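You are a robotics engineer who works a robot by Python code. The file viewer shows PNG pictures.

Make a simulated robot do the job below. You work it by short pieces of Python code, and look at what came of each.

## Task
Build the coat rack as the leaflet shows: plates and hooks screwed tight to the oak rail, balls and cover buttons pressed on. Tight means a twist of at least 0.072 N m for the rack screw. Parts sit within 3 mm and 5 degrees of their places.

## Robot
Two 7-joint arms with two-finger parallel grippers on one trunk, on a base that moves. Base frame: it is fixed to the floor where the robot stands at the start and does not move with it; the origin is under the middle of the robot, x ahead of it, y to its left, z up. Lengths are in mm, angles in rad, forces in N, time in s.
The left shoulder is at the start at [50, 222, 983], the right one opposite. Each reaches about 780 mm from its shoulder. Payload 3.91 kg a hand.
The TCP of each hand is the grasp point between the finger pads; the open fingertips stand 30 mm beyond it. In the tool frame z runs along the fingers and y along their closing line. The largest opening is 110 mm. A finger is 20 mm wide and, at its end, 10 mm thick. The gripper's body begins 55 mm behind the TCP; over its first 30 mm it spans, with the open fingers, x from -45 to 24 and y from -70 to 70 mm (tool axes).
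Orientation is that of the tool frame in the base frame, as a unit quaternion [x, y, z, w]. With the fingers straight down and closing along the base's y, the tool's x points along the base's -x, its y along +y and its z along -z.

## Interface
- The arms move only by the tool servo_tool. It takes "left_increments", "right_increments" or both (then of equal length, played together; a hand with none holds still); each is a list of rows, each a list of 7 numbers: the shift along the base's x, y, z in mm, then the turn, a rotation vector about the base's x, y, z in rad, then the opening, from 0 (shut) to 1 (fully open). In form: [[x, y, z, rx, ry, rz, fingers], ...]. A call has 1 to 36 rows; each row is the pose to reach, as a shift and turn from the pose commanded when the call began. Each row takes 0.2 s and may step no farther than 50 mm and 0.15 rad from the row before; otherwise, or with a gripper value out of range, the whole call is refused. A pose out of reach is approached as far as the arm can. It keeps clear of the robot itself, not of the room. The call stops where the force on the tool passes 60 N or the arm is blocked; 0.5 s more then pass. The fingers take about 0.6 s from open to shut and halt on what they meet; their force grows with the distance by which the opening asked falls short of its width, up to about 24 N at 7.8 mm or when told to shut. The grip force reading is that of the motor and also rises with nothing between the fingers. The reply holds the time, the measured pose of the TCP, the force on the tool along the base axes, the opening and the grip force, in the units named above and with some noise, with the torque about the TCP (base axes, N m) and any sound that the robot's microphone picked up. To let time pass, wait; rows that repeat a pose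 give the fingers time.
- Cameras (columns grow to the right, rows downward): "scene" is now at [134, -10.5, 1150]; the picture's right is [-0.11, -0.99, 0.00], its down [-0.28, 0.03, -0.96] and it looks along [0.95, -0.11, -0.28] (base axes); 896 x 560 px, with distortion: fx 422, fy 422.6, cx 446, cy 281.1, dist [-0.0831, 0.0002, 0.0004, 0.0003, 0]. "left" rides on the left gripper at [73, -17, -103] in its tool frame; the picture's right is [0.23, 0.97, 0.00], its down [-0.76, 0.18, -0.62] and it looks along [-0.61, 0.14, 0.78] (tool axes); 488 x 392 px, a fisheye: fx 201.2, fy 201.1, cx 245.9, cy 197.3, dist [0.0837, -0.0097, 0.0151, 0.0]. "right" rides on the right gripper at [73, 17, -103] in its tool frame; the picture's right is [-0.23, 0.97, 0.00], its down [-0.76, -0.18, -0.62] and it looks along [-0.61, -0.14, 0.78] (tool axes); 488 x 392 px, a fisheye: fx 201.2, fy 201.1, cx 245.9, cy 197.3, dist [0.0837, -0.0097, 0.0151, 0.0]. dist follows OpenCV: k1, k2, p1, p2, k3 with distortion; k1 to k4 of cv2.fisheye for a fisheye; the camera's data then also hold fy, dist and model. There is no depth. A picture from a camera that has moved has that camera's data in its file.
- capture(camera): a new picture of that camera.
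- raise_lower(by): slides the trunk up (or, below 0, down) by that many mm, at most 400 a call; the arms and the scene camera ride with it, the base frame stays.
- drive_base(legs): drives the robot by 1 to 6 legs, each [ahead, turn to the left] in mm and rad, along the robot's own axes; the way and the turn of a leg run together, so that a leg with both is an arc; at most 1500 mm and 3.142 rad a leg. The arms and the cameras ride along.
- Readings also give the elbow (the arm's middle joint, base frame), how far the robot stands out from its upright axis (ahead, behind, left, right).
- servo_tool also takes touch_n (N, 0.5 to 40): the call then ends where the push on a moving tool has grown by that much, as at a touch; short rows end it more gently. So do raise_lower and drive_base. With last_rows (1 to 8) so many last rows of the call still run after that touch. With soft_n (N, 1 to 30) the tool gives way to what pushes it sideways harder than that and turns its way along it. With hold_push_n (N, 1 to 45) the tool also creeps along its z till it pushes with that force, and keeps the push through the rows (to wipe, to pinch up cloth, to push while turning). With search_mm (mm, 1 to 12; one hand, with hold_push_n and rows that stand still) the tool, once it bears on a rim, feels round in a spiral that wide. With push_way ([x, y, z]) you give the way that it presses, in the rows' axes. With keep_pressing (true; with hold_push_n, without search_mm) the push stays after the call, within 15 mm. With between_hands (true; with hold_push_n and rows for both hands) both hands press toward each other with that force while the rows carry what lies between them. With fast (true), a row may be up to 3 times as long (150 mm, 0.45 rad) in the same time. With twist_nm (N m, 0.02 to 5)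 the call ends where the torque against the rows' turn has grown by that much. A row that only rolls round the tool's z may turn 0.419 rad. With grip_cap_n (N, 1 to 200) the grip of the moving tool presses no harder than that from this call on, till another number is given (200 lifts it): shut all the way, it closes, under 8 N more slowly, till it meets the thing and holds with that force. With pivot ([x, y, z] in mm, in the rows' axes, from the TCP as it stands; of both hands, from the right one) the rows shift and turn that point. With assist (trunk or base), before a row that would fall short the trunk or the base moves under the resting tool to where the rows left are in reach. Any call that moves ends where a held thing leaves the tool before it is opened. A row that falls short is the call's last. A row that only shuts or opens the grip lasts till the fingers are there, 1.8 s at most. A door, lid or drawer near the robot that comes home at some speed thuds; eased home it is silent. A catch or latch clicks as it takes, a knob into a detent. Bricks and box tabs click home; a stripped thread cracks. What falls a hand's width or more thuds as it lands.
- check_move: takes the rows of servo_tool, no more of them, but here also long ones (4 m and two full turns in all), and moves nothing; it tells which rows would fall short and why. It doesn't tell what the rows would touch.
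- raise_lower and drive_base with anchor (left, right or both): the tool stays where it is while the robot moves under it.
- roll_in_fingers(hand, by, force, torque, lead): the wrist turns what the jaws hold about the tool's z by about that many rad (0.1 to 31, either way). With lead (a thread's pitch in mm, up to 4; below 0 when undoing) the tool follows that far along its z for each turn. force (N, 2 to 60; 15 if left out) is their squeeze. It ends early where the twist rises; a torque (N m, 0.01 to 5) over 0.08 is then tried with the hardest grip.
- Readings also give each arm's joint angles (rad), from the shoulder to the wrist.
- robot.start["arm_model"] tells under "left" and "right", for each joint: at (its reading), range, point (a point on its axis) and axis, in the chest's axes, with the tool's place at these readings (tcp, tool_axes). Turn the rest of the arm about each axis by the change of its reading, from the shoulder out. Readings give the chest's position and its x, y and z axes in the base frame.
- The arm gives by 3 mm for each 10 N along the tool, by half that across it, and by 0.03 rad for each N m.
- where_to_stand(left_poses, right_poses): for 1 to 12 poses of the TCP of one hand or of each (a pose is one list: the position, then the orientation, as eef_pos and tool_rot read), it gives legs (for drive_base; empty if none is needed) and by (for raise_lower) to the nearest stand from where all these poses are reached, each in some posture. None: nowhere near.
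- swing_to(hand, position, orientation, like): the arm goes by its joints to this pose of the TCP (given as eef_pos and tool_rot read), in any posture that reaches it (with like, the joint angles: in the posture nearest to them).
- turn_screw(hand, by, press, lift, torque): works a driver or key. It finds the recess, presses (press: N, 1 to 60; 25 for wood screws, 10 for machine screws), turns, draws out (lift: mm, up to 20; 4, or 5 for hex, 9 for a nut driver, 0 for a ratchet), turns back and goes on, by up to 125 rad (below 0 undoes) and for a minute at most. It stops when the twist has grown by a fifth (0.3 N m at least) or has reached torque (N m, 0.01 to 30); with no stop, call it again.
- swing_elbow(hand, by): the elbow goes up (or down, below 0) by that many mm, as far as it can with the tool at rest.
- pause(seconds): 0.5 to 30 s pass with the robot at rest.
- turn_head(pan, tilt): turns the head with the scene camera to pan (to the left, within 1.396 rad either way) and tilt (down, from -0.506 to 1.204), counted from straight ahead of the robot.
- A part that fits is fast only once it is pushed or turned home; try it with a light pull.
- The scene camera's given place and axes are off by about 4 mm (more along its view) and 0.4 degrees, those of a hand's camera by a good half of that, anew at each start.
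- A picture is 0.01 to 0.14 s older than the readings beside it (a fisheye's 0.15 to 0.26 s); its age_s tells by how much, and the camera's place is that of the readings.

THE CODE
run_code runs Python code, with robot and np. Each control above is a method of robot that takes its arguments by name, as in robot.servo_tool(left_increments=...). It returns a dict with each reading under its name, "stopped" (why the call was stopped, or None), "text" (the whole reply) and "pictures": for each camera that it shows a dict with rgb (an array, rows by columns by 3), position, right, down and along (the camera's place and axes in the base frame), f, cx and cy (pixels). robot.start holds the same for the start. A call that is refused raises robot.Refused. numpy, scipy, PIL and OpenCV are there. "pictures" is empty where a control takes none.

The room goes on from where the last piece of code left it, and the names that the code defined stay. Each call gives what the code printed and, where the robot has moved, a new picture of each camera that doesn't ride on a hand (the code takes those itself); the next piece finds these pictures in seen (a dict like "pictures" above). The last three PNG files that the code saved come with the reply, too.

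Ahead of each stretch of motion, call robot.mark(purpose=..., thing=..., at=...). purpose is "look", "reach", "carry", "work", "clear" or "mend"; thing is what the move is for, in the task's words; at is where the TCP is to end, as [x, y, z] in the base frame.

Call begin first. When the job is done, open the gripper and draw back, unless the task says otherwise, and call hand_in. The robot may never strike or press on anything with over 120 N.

Request:
begin()

```text
The code runs in /workdir/runs/start0.
clock: 0.0
left_eef_pos: [395.7, 85.9, 1136.8]
left_tool_rot: [-0.001, 1.0, -0.001, 0.0]
left_wrist_force: [0.2, 0.2, 0.5]
left_wrist_torque: [0.0, -0.02, 0.01]
left_gripper_width: 109.9
left_gripper_force: 0.0
left_joint angles: [2.379, 0.318, -1.614, 1.208, 2.257, -2.011, 1.033]
left_elbow: [252.1, 295.1, 1190.7]
right_eef_pos: [313.5, -138.0, 1087.8]
right_tool_rot: [0.001, 1.0, 0.001, 0.0]
right_wrist_force: [0.5, 0.0, -0.9]
right_wrist_torque: [-0.01, -0.02, -0.02]
right_gripper_width: 110.0
right_gripper_force: 0.1
right_joint angles: [2.248, 0.635, -1.356, 1.759, -0.853, 2.011, -1.787]
right_elbow: [242.9, -381.9, 1146.1]
trunk travel left (down, up): [-225.0, 257.0]
robot x, y, heading: [3.0, -0.8, 0.001]
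stands out: [441.0, 293.0, 360.0, 448.0]
chest position: [0.2, -0.7, 982.8]
chest axes: [[1.0, 0.0, 0.0], [0.0, 1.0, 0.0], [0.0, 0.0, 1.0]]
head pan, tilt: [-0.11, 0.283]
at 0 s; pictures: scene
```

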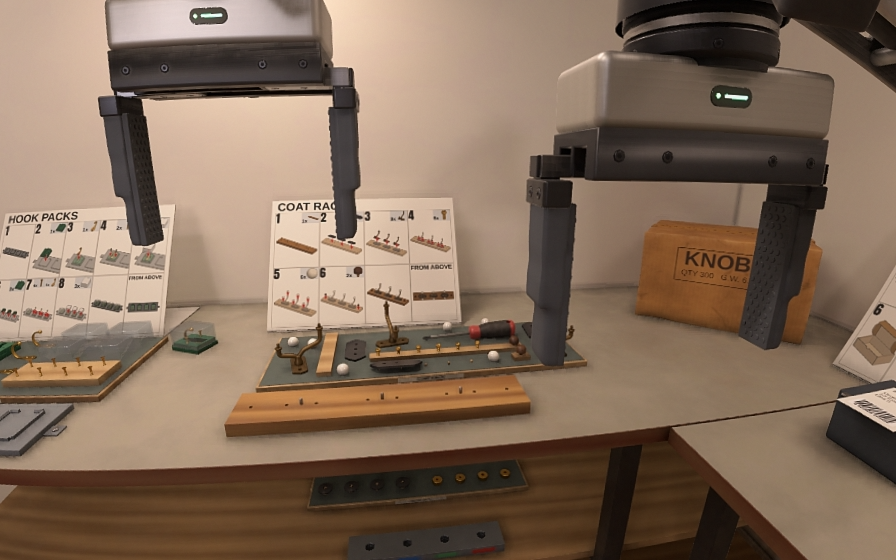

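```python
import cv2, json
from PIL import Image
print(robot.start.keys())
print({k:(v if k not in('pictures','text') else None) for k,v in robot.start.items()})
def save(p,name,scale=1,crop=None):
    im=p['rgb'] if isinstance(p,dict) else p
    if crop: im=im[crop[1]:crop[3],crop[0]:crop[2]]
    if scale!=1: im=cv2.resize(im,None,fx=scale,fy=scale,interpolation=cv2.INTER_CUBIC)
    Image.fromarray(im).save(name)
s=robot.capture(camera='scene')
print(s.keys())
p=s['pictures']['scene']
print({k:v for k,v in p.items() if k!='rgb'})
save(p,'a.png',5,(255,185,475,345))
l=robot.capture(camera='left')['pictures']['left']
r=robot.capture(camera='right')['pictures']['right']
print({k:v for k,v in l.items() if k!='rgb'})
save(np.hstack([l['rgb'],r['rgb']]),'b.png',2)
save(p,'c.png',4,(215,285,615,450))
```

```text
dict_keys(['stopped', 'text', 'clock', 'left_eef_pos', 'left_tool_rot', 'left_wrist_force', 'left_wrist_torque', 'left_gripper_width', 'left_gripper_force', 'left_joint angles', 'left_elbow', 'right_eef_pos', 'right_tool_rot', 'right_wrist_force', 'right_wrist_torque', 'right_gripper_width', 'right_gripper_force', 'right_joint angles', 'right_elbow', 'trunk travel left (down, up)', 'robot x, y, heading', 'stands out', 'chest position', 'chest axes', 'head pan, tilt', 'pictures', 'arm_model'])
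{'stopped': None, 'text': None, 'clock': 0.0, 'left_eef_pos': [395.7, 85.9, 1136.8], 'left_tool_rot': [-0.001, 1.0, -0.001, 0.0], 'left_wrist_force': [0.2, 0.2, 0.5], 'left_wrist_torque': [0.0, -0.02, 0.01], 'left_gripper_width': 109.9, 'left_gripper_force': 0.0, 'left_joint angles': [2.379, 0.318, -1.614, 1.208, 2.257, -2.011, 1.033], 'left_elbow': [252.1, 295.1, 1190.7], 'right_eef_pos': [313.5, -138.0, 1087.8], 'right_tool_rot': [0.001, 1.0, 0.001, 0.0], 'right_wrist_force': [0.5, 0.0, -0.9], 'right_wrist_torque': [-0.01, -0.02, -0.02], 'right_gripper_width': 110.0, 'right_gripper_force': 0.1, 'right_joint angles': [2.248, 0.635, -1.356, 1.759, -0.853, 2.011, -1.787], 'right_elbow': [242.9, -381.9, 1146.1], 'trunk travel left (down, up)': [-225.0, 257.0], 'robot x, y, heading': [3.0, -0.8, 0.001], 'stands out': [441.0, 293.0, 360.0, 448.0], 'chest position': [0.2, -0.7, 982.8], 'chest axes': [[1.0, 0.0, 0.0], [0.0, 1.0, 0.0], [0.0, 0.0, 1.0]], 'head pan, tilt': [-0.11, 0.283], 'pictures': None, 'arm_model': {'left': {'at': [2.37819, 0.31835, -1.6146, 1.20829, 2.25601, -2.0101, 1.03341], 'range': [[-1.15192, 2.96706], [-0.40143, 2.56563], [-2.56563, 2.56563], [0.03491, 2.51327], [-2.86234, 2.86234], [-2.00713, 2.00713], [-3.00197, 3.00197]], 'point': [[50.0, 157.8, 0.0], [50.0, 222.2, 0.0], [108.6, 250.2, 61.3], [250.4, 296.4, 208.1], [303.7, 237.4, 258.8], [394.7, 85.4, 342.3], [394.7, 85.4, 287.3]], 'axis': [[0.0, -1.0, 0.0], [-0.7225, 0.0, 0.6914], [-0.6567, -0.313, -0.6862], [0.7123, 0.0415, -0.7006], [-0.4646, 0.7762, -0.4263], [-0.8581, -0.5134, 0.0003], [-0.0003, 0.0011, 1.0]], 'slides': [False, False, False, False, False, False, False], 'tcp': [394.8, 85.2, 152.3], 'tool_axes': [[-1.0, -0.0018, -0.0003], [-0.0018, 1.0, -0.0011], [0.0003, -0.0011, -1.0]]}, 'right':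 {'at': [2.24816, 0.63547, -1.3563, 1.75999, -0.85312, 2.00992, -1.78722], 'range': [[-1.15192, 2.96706], [-0.40143, 2.56563], [-2.56563, 2.56563], [0.03491, 2.51327], [-2.86234, 2.86234], [-2.00713, 2.00713], [-3.00197, 3.00197]], 'point': [[50.0, -157.8, 0.0], [50.0, -222.2, 0.0], [106.0, -275.2, 45.0], [243.0, -383.1, 160.7], [274.5, -310.4, 211.8], [312.6, -137.2, 295.0], [312.6, -137.3, 240.0]], 'axis': [[0.0, -1.0, 0.0], [0.6268, 0.0, -0.7792], [0.6271, -0.5935, 0.5045], [-0.7109, -0.1713, 0.6821], [0.1948, 0.884, 0.425], [-0.9766, 0.215, 0.0004], [-0.0004, -0.0001, -1.0]], 'slides': [False, False, False, False, False, False, False], 'tcp': [312.5, -137.3, 105.0], 'tool_axes': [[-1.0, 0.0002, 0.0004], [0.0002, 1.0, -0.0001], [-0.0004, -0.0001, -1.0]]}}}
dict_keys(['stopped', 'text', 'taken', 'pictures'])
{'position': array([ 134. ,  -10.5, 1150. ]), 'right': array([-0.1105, -0.9939,  0.    ]), 'down': array([-0.2774,  0.0308, -0.9603]), 'along': array([ 0.9544, -0.1061, -0.2791]), 'f': 422.0, 'cx': 446.0, 'cy': 281.1, 'fy': 422.6, 'dist': array([-0.0831,  0.0002,  0.0004,  0.0003,  0.    ]), 'model': 'radial', 'age_s': 0.03}
{'position': array([ 321.6,   68.7, 1237.8]), 'right': array([-2.286e-01,  9.735e-01, -7.000e-04]), 'down': array([0.7612, 0.1792, 0.6233]), 'along': array([ 0.607 ,  0.142 , -0.7819]), 'f': 201.2, 'cx': 245.9, 'cy': 197.3, 'fy': 201.1, 'dist': array([ 0.0837, -0.0097,  0.0151,  0.    ]), 'model': 'fisheye', 'age_s': 0.169}
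at 0 s; pictures: a.png, b.png, c.png
```

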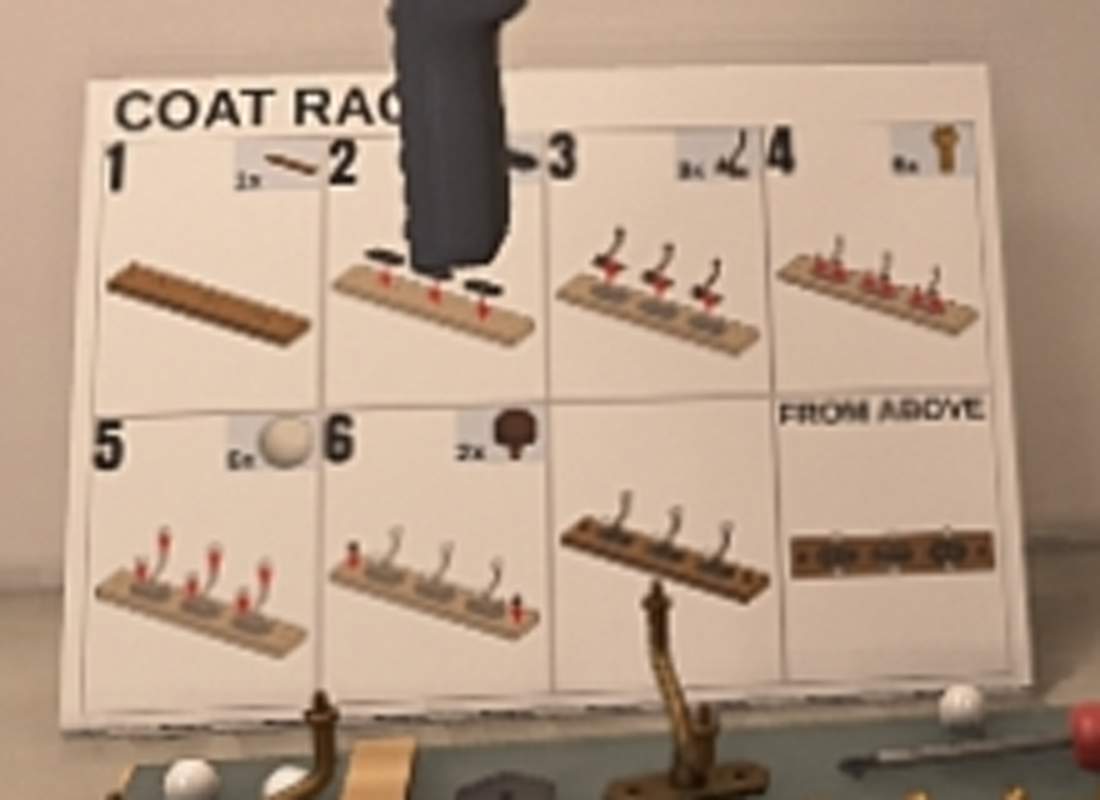

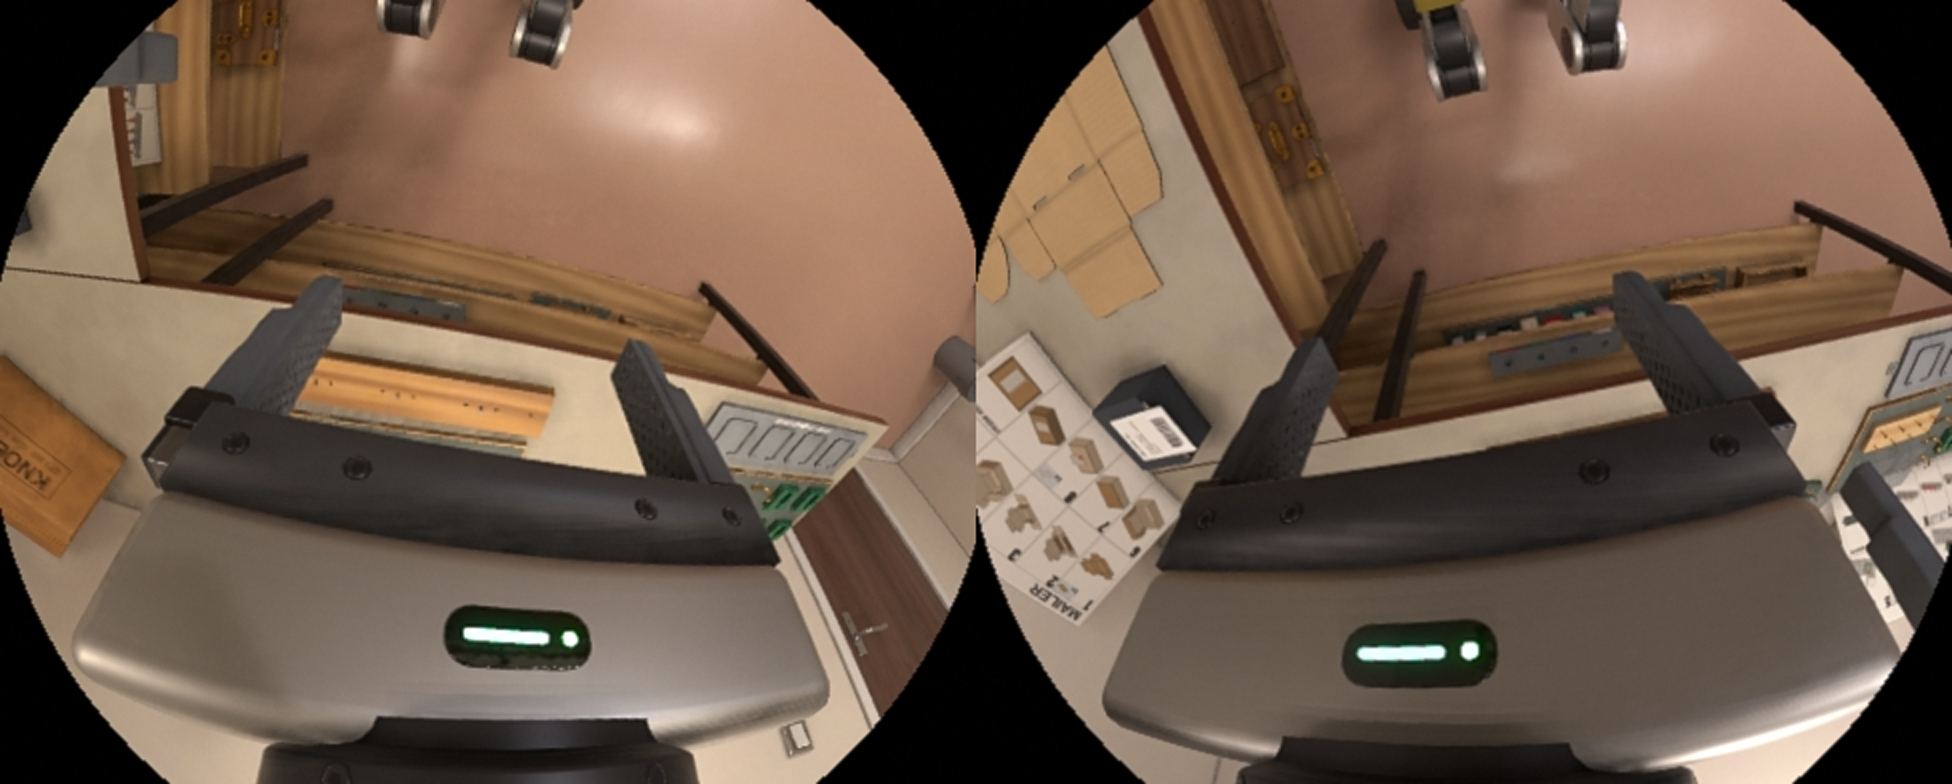

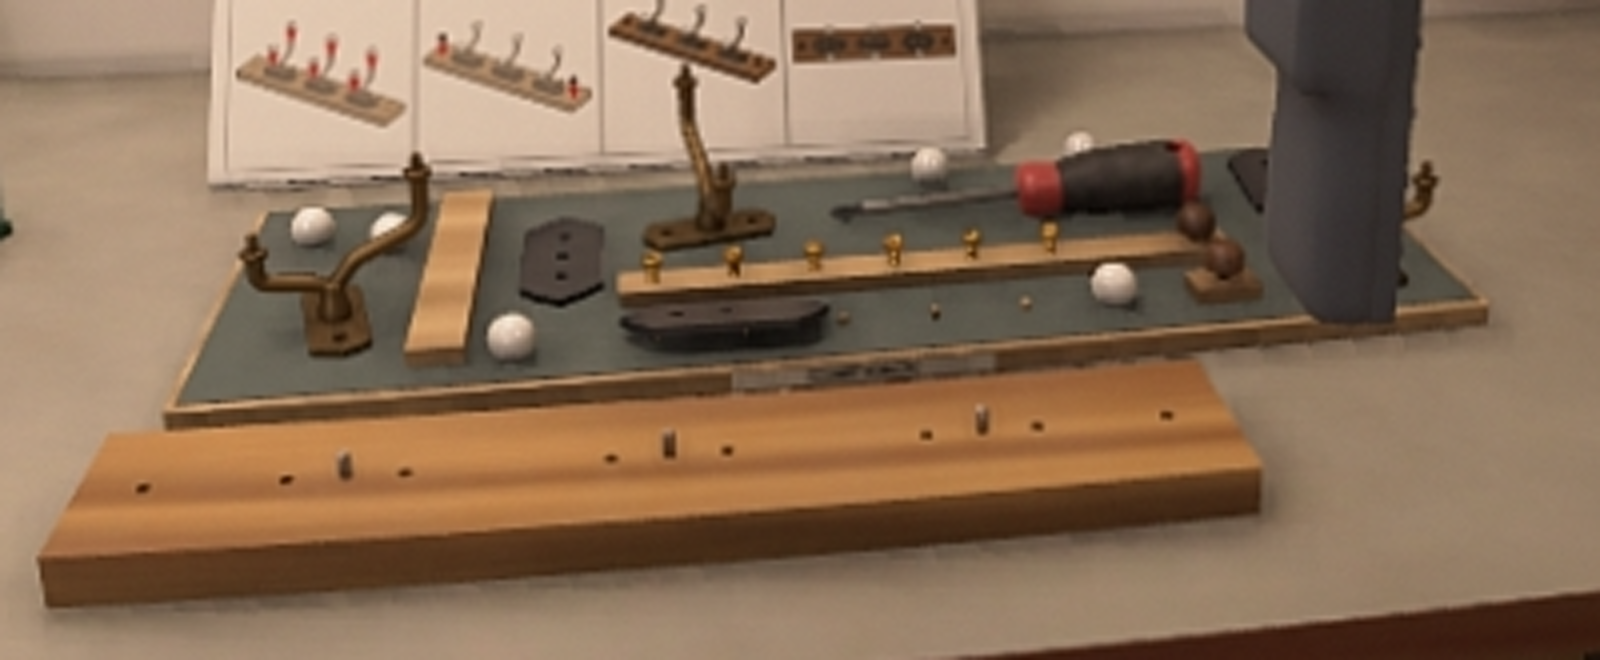

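```python
from scipy.spatial.transform import Rotation as Rot
np.set_printoptions(precision=2,suppress=True,linewidth=160)
def Kof(p): return np.array([[p['f'],0,p['cx']],[0,p['fy'],p['cy']],[0,0,1.]])
def Rof(p): return np.array([p['right'],p['down'],p['along']],float).T
def ray(p,uv):
    uv=np.array(uv,float).reshape(-1,1,2)
    if p['model']=='fisheye': n=cv2.fisheye.undistortPoints(uv,Kof(p),np.array(p['dist'],float)[:4])
    else: n=cv2.undistortPointsIter(uv,Kof(p),np.array(p['dist'],float),None,None,(3,50,1e-9))
    n=n.reshape(-1,2); d=np.c_[n,np.ones(len(n))]@Rof(p).T
    d/=np.linalg.norm(d,axis=1)[:,None]
    return d[0] if len(d)==1 else d
def proj(p,X):
    X=np.array(X,float).reshape(-1,3); c=(X-p['position'])@Rof(p)
    if p['model']=='fisheye':
        r=np.hypot(c[:,0],c[:,1]); th=np.arctan2(r,c[:,2]); k=p['dist']
        td=th*(1+k[0]*th**2+k[1]*th**4+k[2]*th**6+k[3]*th**8); s=td/np.maximum(r,1e-9)
        uv=np.c_[p['f']*c[:,0]*s+p['cx'],p['fy']*c[:,1]*s+p['cy']]
    else:
        uv=cv2.projectPoints(c,np.zeros(3),np.zeros(3),Kof(p),np.array(p['dist'],float))[0].reshape(-1,2)
    return uv[0] if len(uv)==1 else uv
def onz(p,uv,z):
    d=ray(p,uv); o=np.array(p['position'],float)
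    if d.ndim==1: return o+d*(z-o[2])/d[2]
    return o+d*((z-o[2])/d[:,2])[:,None]
def tri(obs):
    A=np.zeros((3,3));b=np.zeros(3)
    for p,uv in obs:
        d=ray(p,uv);M=np.eye(3)-np.outer(d,d);A+=M;b+=M@p['position']
    X=np.linalg.solve(A,b)
    return X,[np.round(proj(p,X)-uv,1) for p,uv in obs]
def zoom(p,name,crop,scale,step=10,pts=None):
    im=p['rgb'][crop[1]:crop[3],crop[0]:crop[2]]
    im=cv2.resize(im,None,fx=scale,fy=scale,interpolation=cv2.INTER_CUBIC).copy()
    for u in range((crop[0]+step-1)//step*step,crop[2],step):
        x=int((u-crop[0]+.5)*scale); cv2.line(im,(x,0),(x,8),(0,255,255),1)
        if u%(2*step)==0: cv2.putText(im,str(u),(x-12,20),0,0.4,(0,255,255),1)
    for v in range((crop[1]+step-1)//step*step,crop[3],step):
        y=int((v-crop[1]+.5)*scale); cv2.line(im,(0,y),(8,y),(0,255,255),1)
        if v%(2*step)==0: cv2.putText(im,str(v),(10,y+4),0,0.4,(0,255,255),1)
    if pts is not None:
        for u,v in np.array(pts).reshape(-1,2):
            cv2.drawMarker(im,(int((u-crop[0]+.5)*scale),int((v-crop[1]+.5)*scale)),(0,255,0),cv2.MARKER_CROSS,9,1)
    if name: Image.fromarray(im).save(name)
    return im
p0,l0,r0=p,l,r
zoom(l,'a.png',(140,160,300,240),8)
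zoom(p,'b.png',(215,360,395,450),8)
zoom(p,'c.png',(380,350,560,440),8)
```

```text
at 0 s; pictures: a.png, b.png, c.png
```

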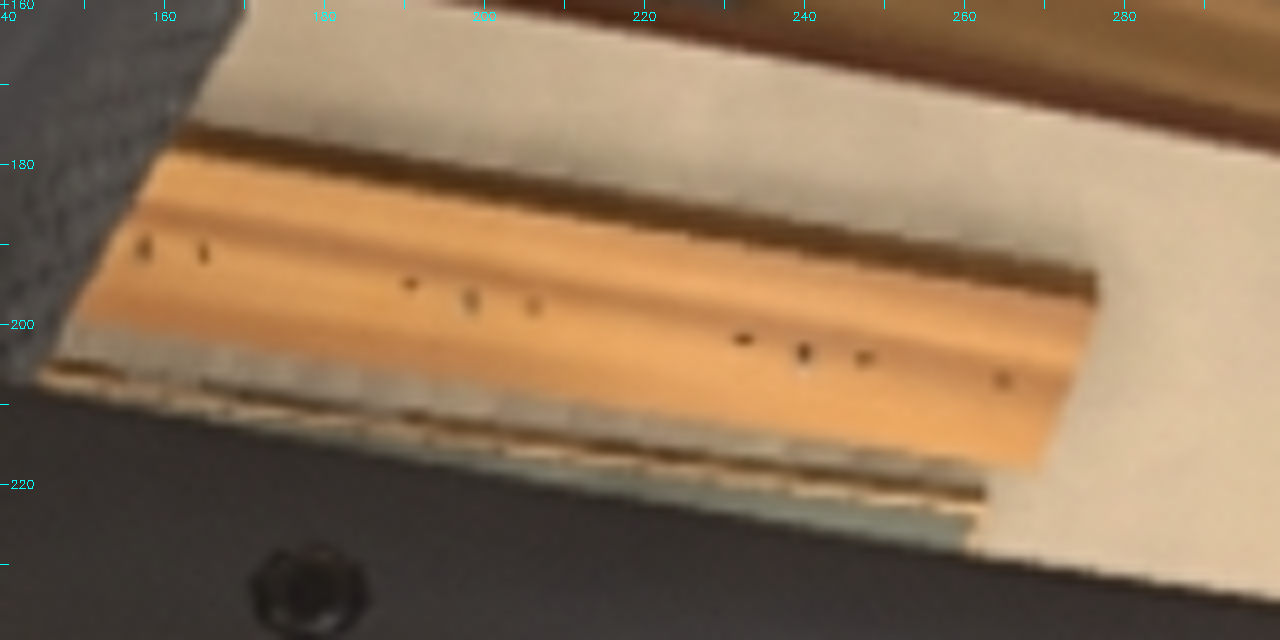

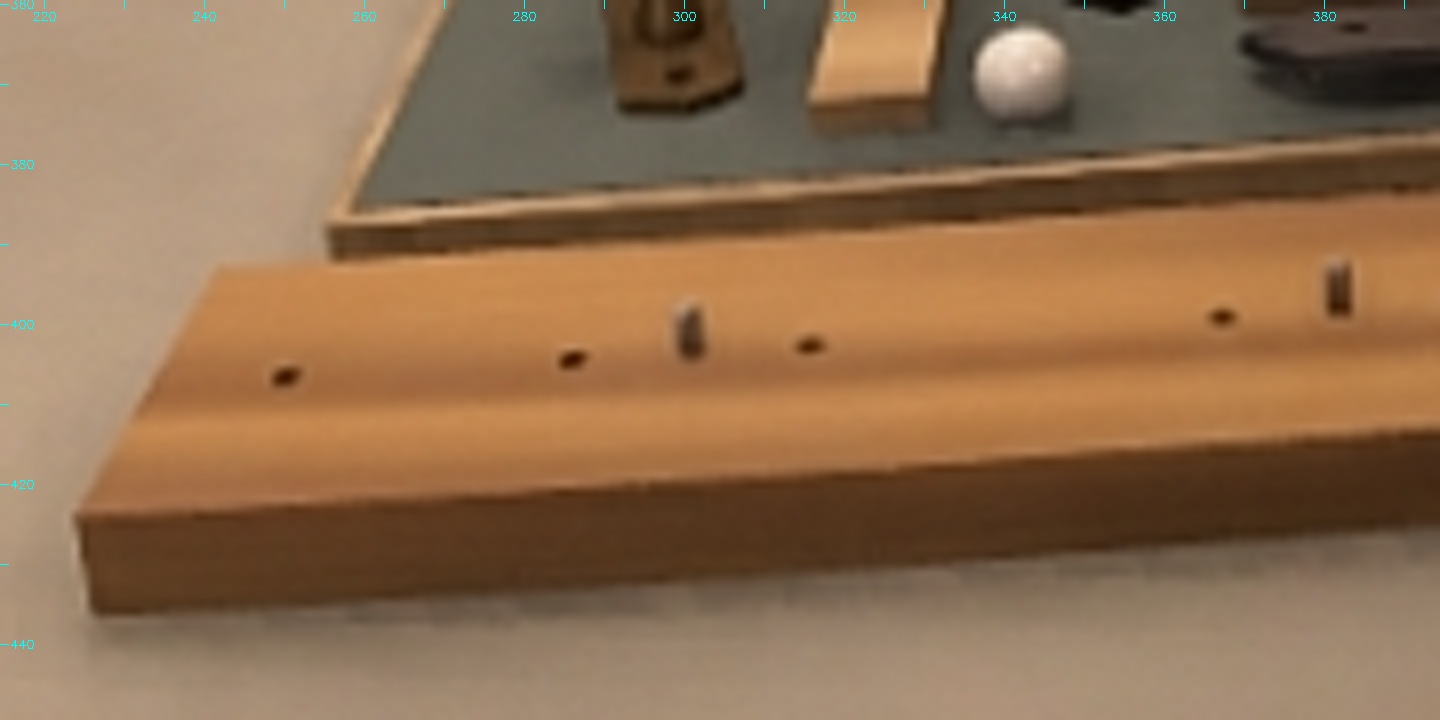

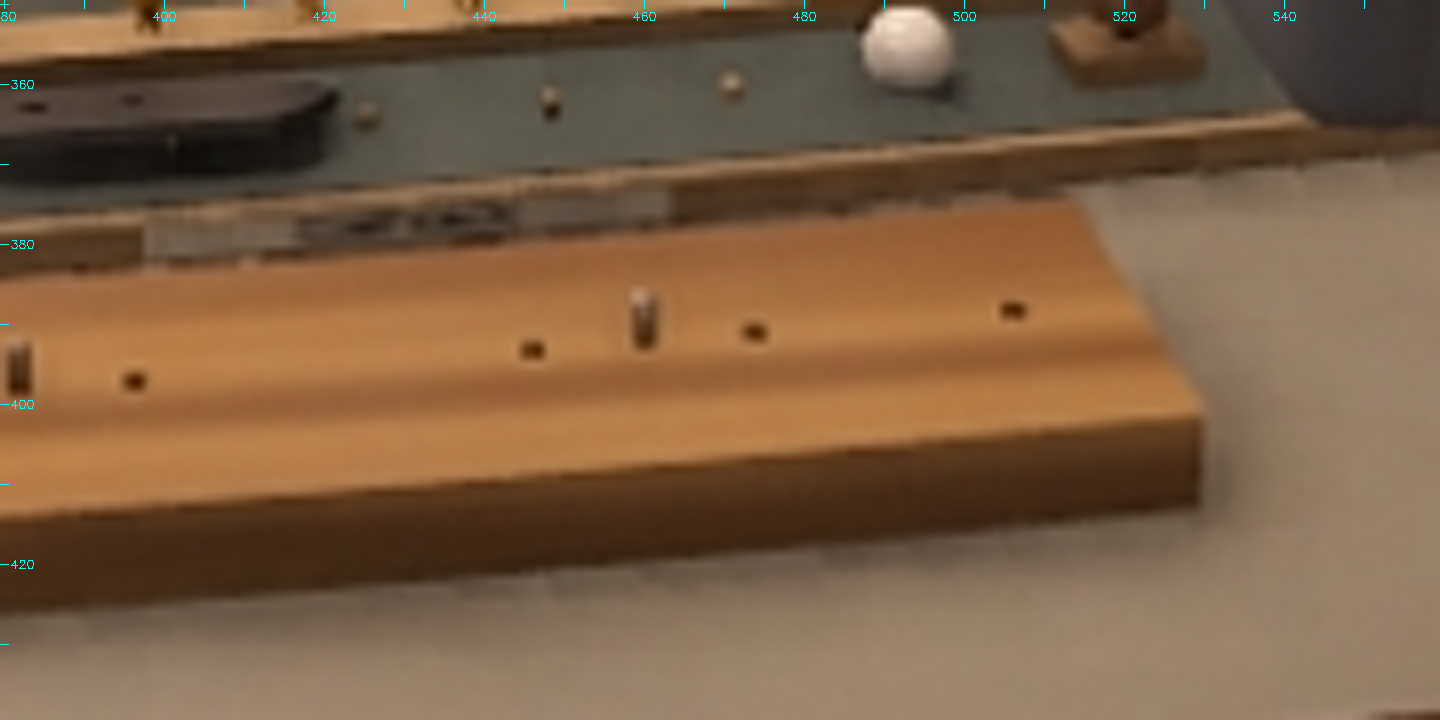

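```python
for a,b in [((250.2,406.5),(264.8,207)),((286,404.3),(247.5,204)),((315.8,402.6),(232.3,201.8)),((367.3,399),(206,197.6)),((396.3,397),(190.7,195)),((446,393.2),(165,191)),((224,423.7),(276.5,197)),((226,436),(276.5,193))]:
    print(tri([(p0,a),(l0,b)]))
for z in (850,860,870):
  print(z,onz(p0,[(250.2,406.5),(301,404),(382,398),(460,392.5),(506,388),(224,423.7),(530,401),(242,393),(514,374.5)],z)[:,:2].round(0).tolist())
print(onz(p0,[(256,390),(586,363),(280,338),(267,332),(461,322),(0,470),(300,459),(671,427),(896,550)],845).round(0))
```

```text
(array([665.82, 204.84, 820.95]), [array([ 1.4, -0.4]), array([ 0.7, -0.1])])
(array([664.71, 154.87, 822.87]), [array([ 1. , -0.3]), array([ 0.5, -0.1])])
(array([666.71, 113.56, 822.47]), [array([ 1.2, -0.4]), array([ 0.6, -0.1])])
(array([668.1 ,  41.82, 823.36]), [array([ 0.8, -0.4]), array([ 0.4, -0.1])])
(array([667.85,   0.57, 824.39]), [array([ 0.8, -0.4]), array([ 0.5, -0.1])])
(array([671.07, -70.88, 823.91]), [array([ 0.5, -0.3]), array([ 0.3, -0. ])])
(array([623.11, 224.86, 823.  ]), [array([ 1.9, -0.5]), array([ 0.9, -0.1])])
(array([625.29, 227.43, 802.15]), [array([ 1.3, -0.3]), array([ 0.6, -0.1])])
850 [[618.0, 187.0], [619.0, 123.0], [624.0, 19.0], [627.0, -84.0], [631.0, -148.0], [582.0, 207.0], [596.0, -171.0], [653.0, 209.0], [667.0, -169.0]]
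860 [[602.0, 181.0], [603.0, 119.0], [608.0, 18.0], [611.0, -82.0], [615.0, -144.0], [567.0, 200.0], [580.0, -166.0], [635.0, 202.0], [649.0, -164.0]]
870 [[586.0, 174.0], [587.0, 114.0], [592.0, 17.0], [594.0, -79.0], [598.0, -139.0], [552.0, 193.0], [565.0, -161.0], [618.0, 195.0], [631.0, -158.0]]
[[ 668.  196.  845.]
 [ 697. -294.  845.]
 [ 848.  209.  845.]
 [ 878.  241.  845.]
 [ 891. -124.  845.]
 [ 502.  436.  845.]
 [ 518.  104.  845.]
 [ 523. -326.  845.]
 [ 307. -421.  845.]]
at 0 s; pictures: none, as the robot has not moved
```

```python
print('table',onz(p0,[(256,392),(586,365),(280,338),(267,332),(461,322),(0,470),(300,459),(671,427),(896,550)],802).round(0))
pts={'hookL':(299,366),'hookM':(392,344),'plateA':(355.5,350),'plateB':(396,366),'ball1':(293,342),'ball2':(312,343),'ball3':(342.5,369),'ball4':(447,326),'ball5':(485,322),'ball6':(493,356),'btn1':(521,350),'btn2':(514,340),'s1':(378,353),'s6':(477,345),'drv tip':(423,338),'drv end':(514,328)}
for k,v in pts.items(): print(k,onz(p0,v,815).round(0))
print('wheels',onz(l0,[(203,18),(268,33)],30).round(0),onz(r0,[(242,48),(310,36)],30).round(0))
print('legs',onz(l0,[(153,80),(164,102),(352,143)],0).round(0),onz(r0,[(204,121),(222,136),(411,103)],0).round(0))
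q=[0,1,0,0]
print(robot.where_to_stand(left_poses=[[668,200,850]+q,[900,200,830]+q,[668,20,1000]+q],right_poses=[[668,-160,850]+q,[900,-250,830]+q,[930,-100,830]+q,[668,20,1000]+q]))
save(l0,'a.png',3);save(r0,'b.png',3)
```

```text
table [[ 737.  223.  802.]
 [ 769. -330.  802.]
 [ 949.  240.  802.]
 [ 983.  276.  802.]
 [ 998. -140.  802.]
 [ 554.  499.  802.]
 [ 572.  120.  802.]
 [ 578. -371.  802.]
 [ 332. -479.  802.]]
hookL [795. 167. 815.]
hookM [869.  10. 815.]
plateA [850.  77. 815.]
plateB [780.   3. 815.]
ball1 [897. 200. 815.]
ball2 [889. 162. 815.]
ball3 [778.  91. 815.]
ball4 [ 947. -103.  815.]
ball5 [ 960. -186.  815.]
ball6 [ 799. -168.  815.]
btn1 [ 817. -224.  815.]
btn2 [ 861. -223.  815.]
s1 [833.  35. 815.]
s6 [ 847. -148.  815.]
drv tip [891. -50. 815.]
drv end [ 920. -239.  815.]
wheels [[ 163. -195.   30.]
 [ 170.  150.   30.]] [[ 190. -129.   30.]
 [ 190.  225.   30.]]
legs [[ 540. -448.    0.]
 [ 667. -369.    0.]
 [ 640.  904.    0.]] [[ 533. -447.    0.]
 [ 654. -368.    0.]
 [ 631.  906.    0.]]
{'stopped': None, 'text': 'legs: [[0.0, -0.38], [403.9, 0.0], [0.0, 0.642]]\nby: 0.0', 'legs': [[0.0, -0.38], [403.9, 0.0], [0.0, 0.642]], 'by': 0.0, 'pictures': {}}
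at 0 s; pictures: scene, a.png, b.png
```

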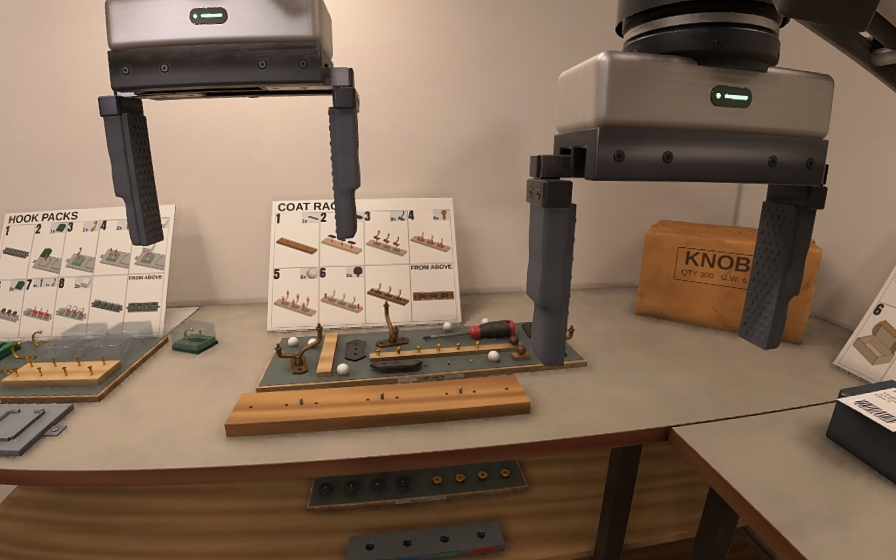

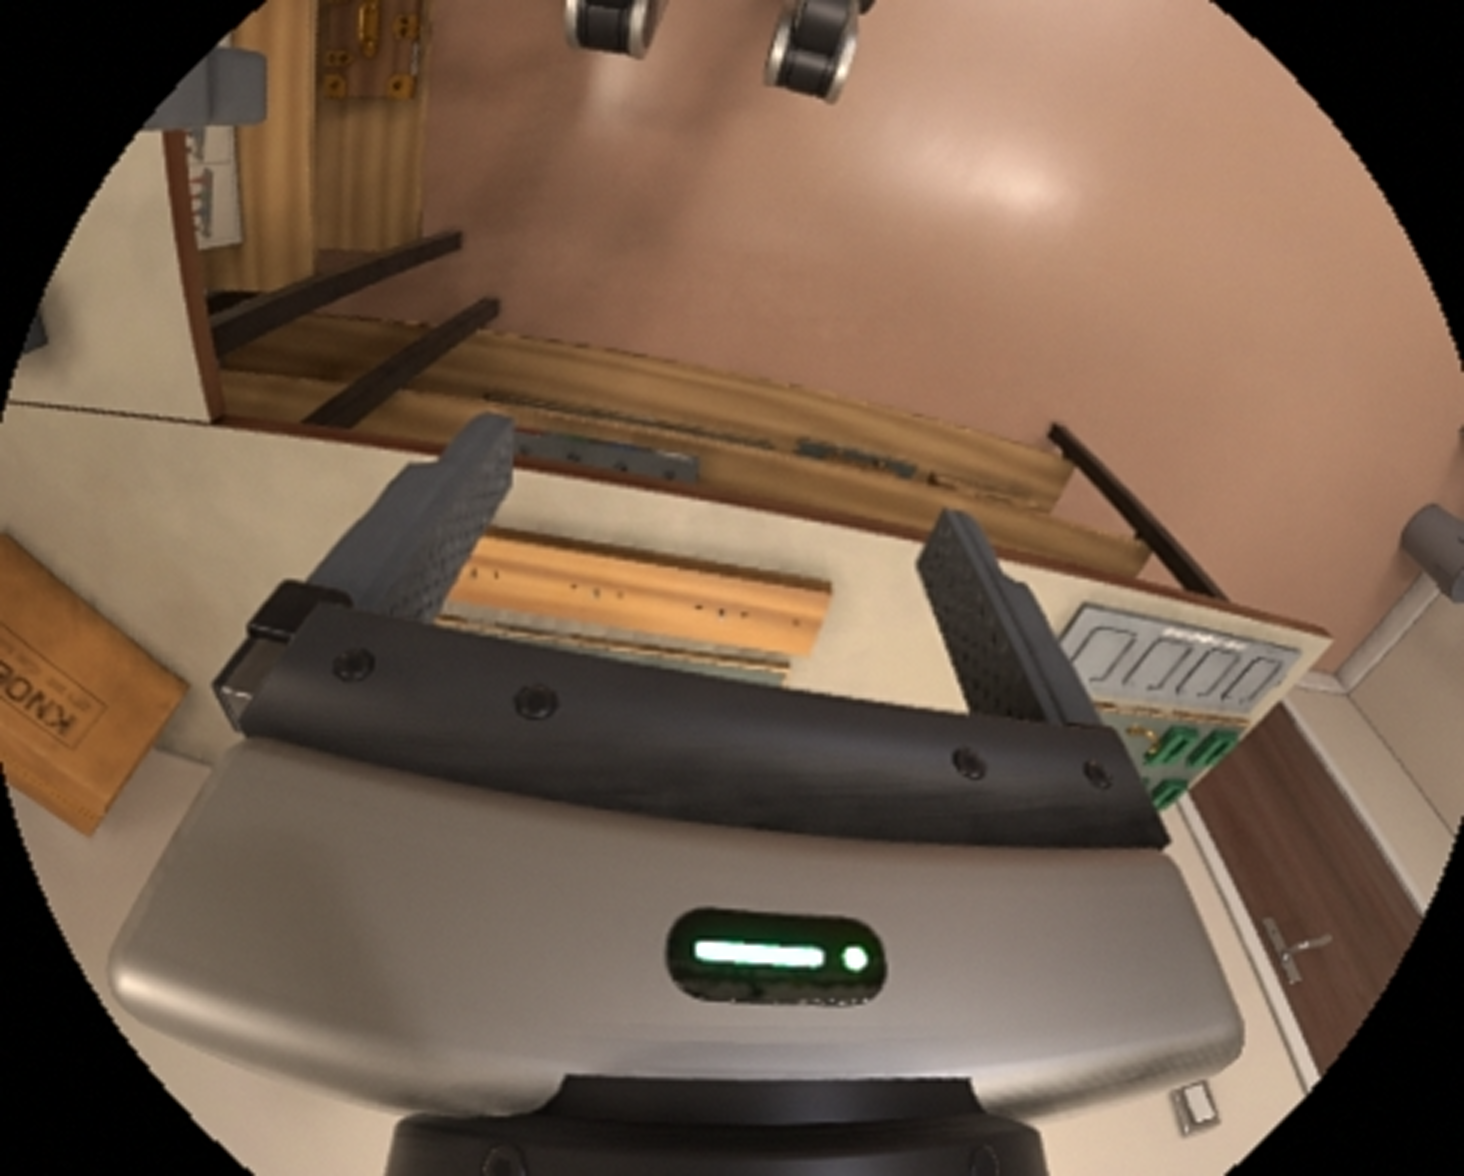

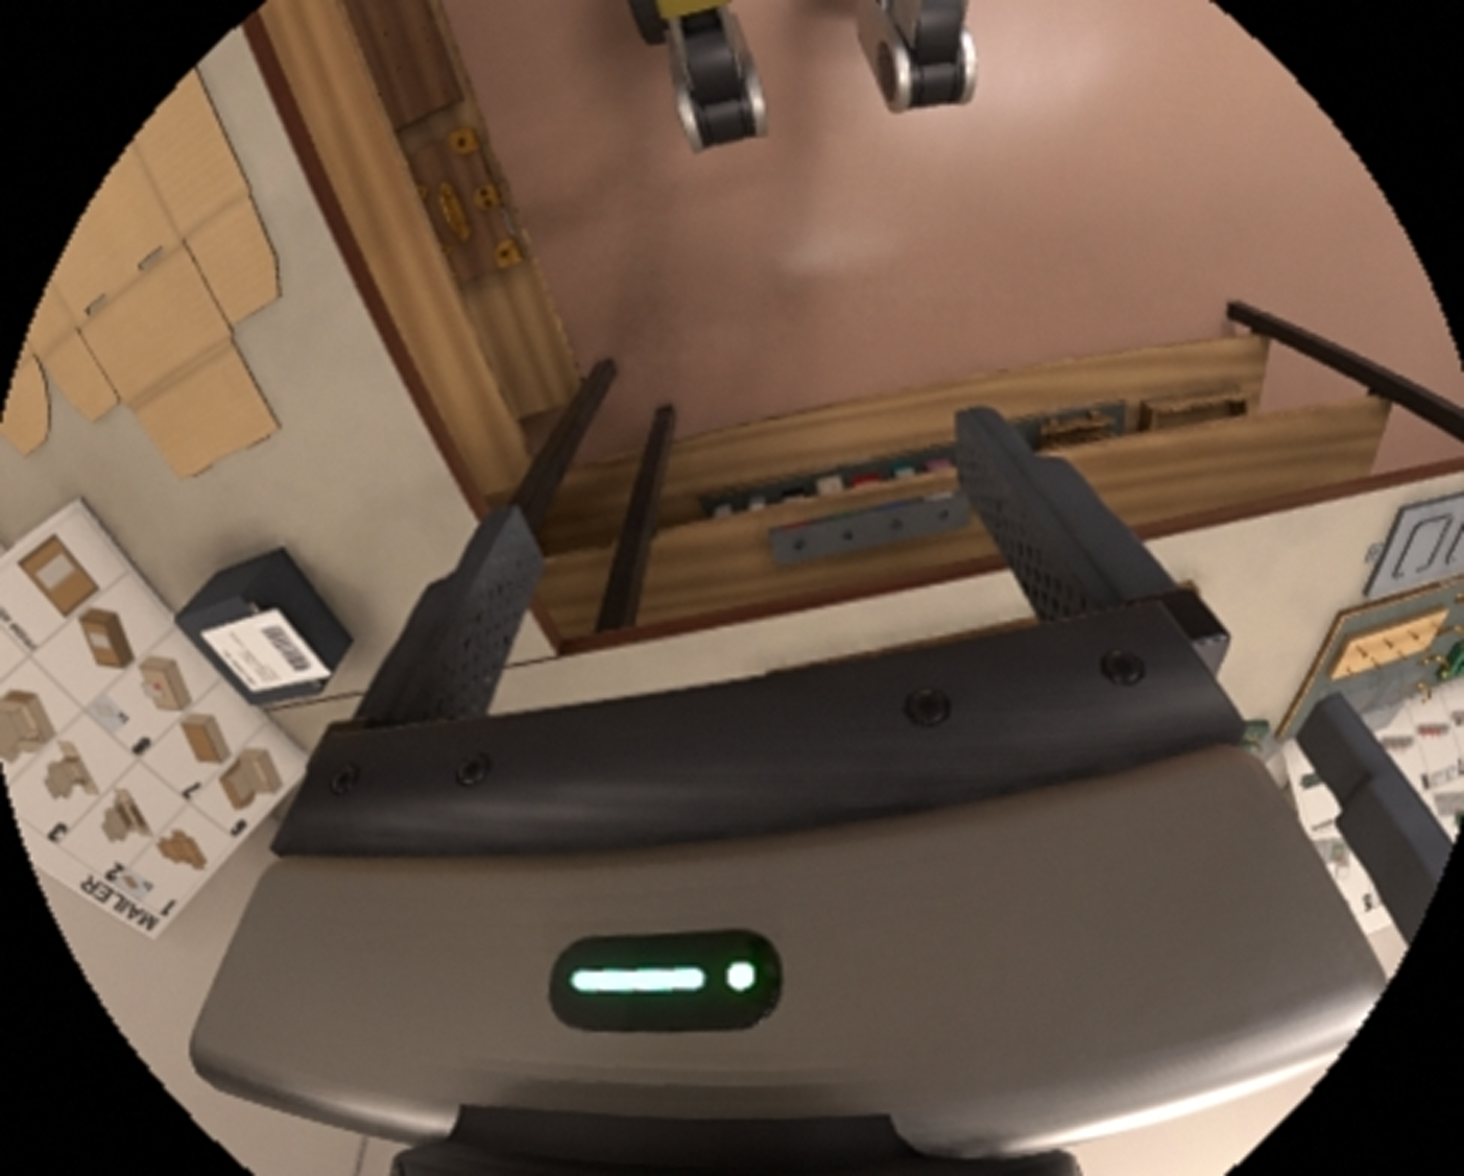

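```python
print(onz(r0,[(88,7),(130,110),(188,216)],802).round(0), onz(l0,[(55,44),(70,140)],802).round(0))
AM=robot.start['arm_model']
def fk(h,q,links=False):
    m=AM[h];R=np.eye(3);t=np.zeros(3);P=[]
    for a,pt,ax,qq in zip(m['at'],m['point'],m['axis'],q):
        pt=np.array(pt);ax=np.array(ax)/np.linalg.norm(ax)
        P.append(R@pt+t)
        Ri=Rot.from_rotvec(ax*(qq-a)).as_matrix();ti=pt-Ri@pt
        t=R@ti+t;R=R@Ri
    out=(R@np.array(m['tcp'])+t,R@np.array(m['tool_axes']).T)
    return out+(np.array(P),) if links else out
from scipy.optimize import least_squares
def ik(h,pos,Rm,q0,w=0.5):
    rg=np.array(AM[h]['range']);q0=np.clip(q0,rg[:,0]+1e-3,rg[:,1]-1e-3)
    def f(q):
        p_,R_=fk(h,q);return np.r_[p_-pos,200*Rot.from_matrix(R_@Rm.T).as_rotvec(),w*(q-q0)]
    s=least_squares(f,q0,bounds=(rg[:,0],rg[:,1]));return s.x,np.linalg.norm(s.fun[:6])
RD=Rot.from_quat([0,1,0,0]).as_matrix()
def Rz(a): return Rot.from_rotvec([0,0,a]).as_matrix()
def Rdown(yaw_deg): return Rz(np.radians(yaw_deg))@RD
for d,zs in [(370,983),(370,1100),(390,1100)]:
  print(d,zs)
  for h,P in [('right',[960,-186,845]),('right',[947,-103,845]),('right',[668,-92,860]),('right',[668,155,1000]),('right',[668,-112,1000]),('left',[897,200,845]),('left',[869,10,860]),('left',[668,21,860])]:
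    q,e=ik(h,np.array(P)-[d,0,zs],RD,np.array(AM[h]['at']));print(h,P,q.round(2),round(e,1),(fk(h,q,True)[2][3]+[d,0,zs]).round(0))
```

```text
[[  52. -367.  802.]
 [ 267. -368.  802.]
 [ 569. -358.  802.]] [[ 330. -370.  802.]
 [ 575. -367.  802.]]
370 983
right [960, -186, 845] [ 1.74  0.37 -1.75  0.91 -1.37  1.58 -2.62] 0.0 [ 701. -312. 1028.]
right [947, -103, 845] [ 1.75  0.22 -1.74  0.92 -1.36  1.57 -2.46] 0.0 [ 711. -269. 1031.]
right [668, -92, 860] [ 1.86  0.63 -1.59  2.25 -1.3   1.54 -1.52] 0.0 [ 663. -381. 1054.]
right [668, 155, 1000] [ 2.19 -0.25 -1.48  1.26 -0.98  1.68 -1.57] 0.0 [ 650. -130. 1149.]
right [668, -112, 1000] [ 2.13  0.66 -1.42  2.04 -0.94  1.79 -1.66] 0.0 [ 628. -388. 1117.]
left [897, 200, 845] [ 1.88  0.59 -1.9   1.36  1.86 -1.48  0.71] 0.0 [ 667.  373. 1056.]
left [869, 10, 860] [ 1.89  0.14 -1.85  1.23  1.95 -1.47  1.03] 0.0 [ 704.  246. 1071.]
left [668, 21, 860] [ 2.05  0.34 -1.77  2.1   1.95 -1.33  1.67] 0.0 [ 677.  303. 1112.]
370 1100
right [960, -186, 845] [ 1.55  0.36 -1.81  0.9  -1.43  1.37 -2.62] 0.0 [ 705. -310. 1090.]
right [947, -103, 845] [ 1.55  0.21 -1.81  0.9  -1.43  1.37 -2.46] 0.0 [ 715. -265. 1090.]
right [668, -92, 860] [ 1.58  0.61 -1.78  2.27 -1.7   1.41 -1.48] 0.0 [ 675. -376. 1098.]
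right [668, 155, 1000] [ 1.97 -0.24 -1.62  1.48 -1.17  1.47 -1.46] 0.0 [ 682. -133. 1210.]
right [668, -112, 1000] [ 1.91  0.7  -1.56  2.26 -1.23  1.58 -1.58] 0.0 [ 646. -400. 1179.]
left [897, 200, 845] [ 1.69  0.57 -1.99  1.35  1.75 -1.25  0.73] 0.0 [ 679.  368. 1122.]
left [869, 10, 860] [ 1.69  0.13 -1.94  1.24  1.81 -1.28  1.06] 0.0 [ 716.  242. 1129.]
left [668, 21, 860] [ 1.72  0.3  -1.89  2.11  1.56 -1.26  1.79] 0.0 [ 707.  293. 1138.]
390 1100
right [960, -186, 845] [ 1.56  0.44 -1.81  1.06 -1.46  1.36 -2.53] 0.0 [ 718. -331. 1093.]
right [947, -103, 845] [ 1.57  0.28 -1.81  1.06 -1.46  1.36 -2.37] 0.0 [ 731. -286. 1094.]
right [668, -92, 860] [ 1.57  0.61 -1.78  2.33 -1.72  1.42 -1.4 ] 0.0 [ 696. -376. 1095.]
right [668, 155, 1000] [ 1.99 -0.24 -1.61  1.53 -1.16  1.45 -1.4 ] 0.0 [ 699. -131. 1215.]
right [668, -112, 1000] [ 1.92  0.71 -1.55  2.33 -1.2   1.57 -1.52] 0.0 [ 664. -401. 1183.]
left [897, 200, 845] [ 1.7   0.62 -2.    1.47  1.72 -1.24  0.79] 0.0 [ 691.  381. 1125.]
left [869, 10, 860] [ 1.71  0.16 -1.94  1.36  1.79 -1.26  1.14] 0.0 [ 735.  252. 1133.]
left [668, 21, 860] [ 1.71  0.29 -1.88  2.17  1.53 -1.27  1.86] 0.0 [ 728.  290. 1135.]
at 0 s; pictures: none, as the robot has not moved
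```

```python
robot.mark(purpose='reach',thing='coat rack parts',at=[680,-138,1088])
r=robot.drive_base(legs=[[365,0]]);print(r['text'])
robot.mark(purpose='look',thing='leaflet and parts',at=[680,-138,1088])
r=robot.turn_head(pan=-0.05,tilt=0.72);print(r['text'])
p1=robot.capture(camera='scene')['pictures']['scene']
l1=robot.capture(camera='left')['pictures']['left']
r1=robot.capture(camera='right')['pictures']['right']
save(p1,'a.png',2)
save(np.hstack([l1['rgb'],r1['rgb']]),'b.png',2)
```

```text
clock: 2.5
left_eef_pos: [757.2, 85.9, 1134.6]
left_tool_rot: [-0.002, 1.0, -0.001, 0.0]
left_wrist_force: [-0.8, -0.4, 0.2]
left_wrist_torque: [-0.03, -0.02, 0.01]
left_gripper_width: 109.9
left_gripper_force: 0.1
left_joint angles: [2.379, 0.318, -1.614, 1.208, 2.257, -2.011, 1.033]
left_elbow: [613.7, 295.4, 1189.5]
right_eef_pos: [675.9, -136.9, 1088.2]
right_tool_rot: [0.0, 1.0, 0.001, 0.0]
right_wrist_force: [1.0, -0.3, -0.1]
right_wrist_torque: [-0.02, 0.01, -0.01]
right_gripper_width: 110.0
right_gripper_force: 0.1
right_joint angles: [2.248, 0.635, -1.356, 1.759, -0.853, 2.011, -1.787]
right_elbow: [607.7, -382.3, 1144.4]
trunk travel left (down, up): [-225.0, 257.0]
robot x, y, heading: [363.7, 0.7, 0.002]
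stands out: [442.0, 293.0, 360.0, 448.0]
chest position: [362.7, 0.0, 983.6]
chest axes: [[1.0, 0.0017, -0.0002], [-0.0017, 1.0, 0.0], [0.0002, 0.0, 1.0]]
head pan, tilt: [-0.11, 0.283]
clock: 3.8
left_eef_pos: [757.7, 86.0, 1134.7]
left_tool_rot: [-0.002, 1.0, -0.001, 0.0]
left_wrist_force: [-1.0, 0.4, -0.5]
left_wrist_torque: [-0.01, 0.01, 0.01]
left_gripper_width: 109.9
left_gripper_force: 0.0
left_joint angles: [2.379, 0.318, -1.614, 1.208, 2.257, -2.011, 1.033]
left_elbow: [612.6, 296.1, 1190.3]
right_eef_pos: [676.4, -137.0, 1088.2]
right_tool_rot: [0.0, 1.0, 0.001, 0.0]
right_wrist_force: [0.0, 0.4, 0.3]
right_wrist_torque: [0.02, 0.02, -0.02]
right_gripper_width: 110.0
right_gripper_force: 0.0
right_joint angles: [2.248, 0.635, -1.356, 1.759, -0.853, 2.011, -1.787]
right_elbow: [607.6, -383.2, 1143.9]
trunk travel left (down, up): [-225.0, 257.0]
robot x, y, heading: [361.9, -1.3, 0.002]
stands out: [441.0, 293.0, 360.0, 448.0]
chest position: [363.2, 0.0, 983.6]
chest axes: [[1.0, 0.0017, 0.0], [-0.0017, 1.0, 0.0], [0.0, 0.0, 1.0]]
head pan, tilt: [-0.049, 0.719]
at 4 s; pictures: scene, a.png, b.png
```

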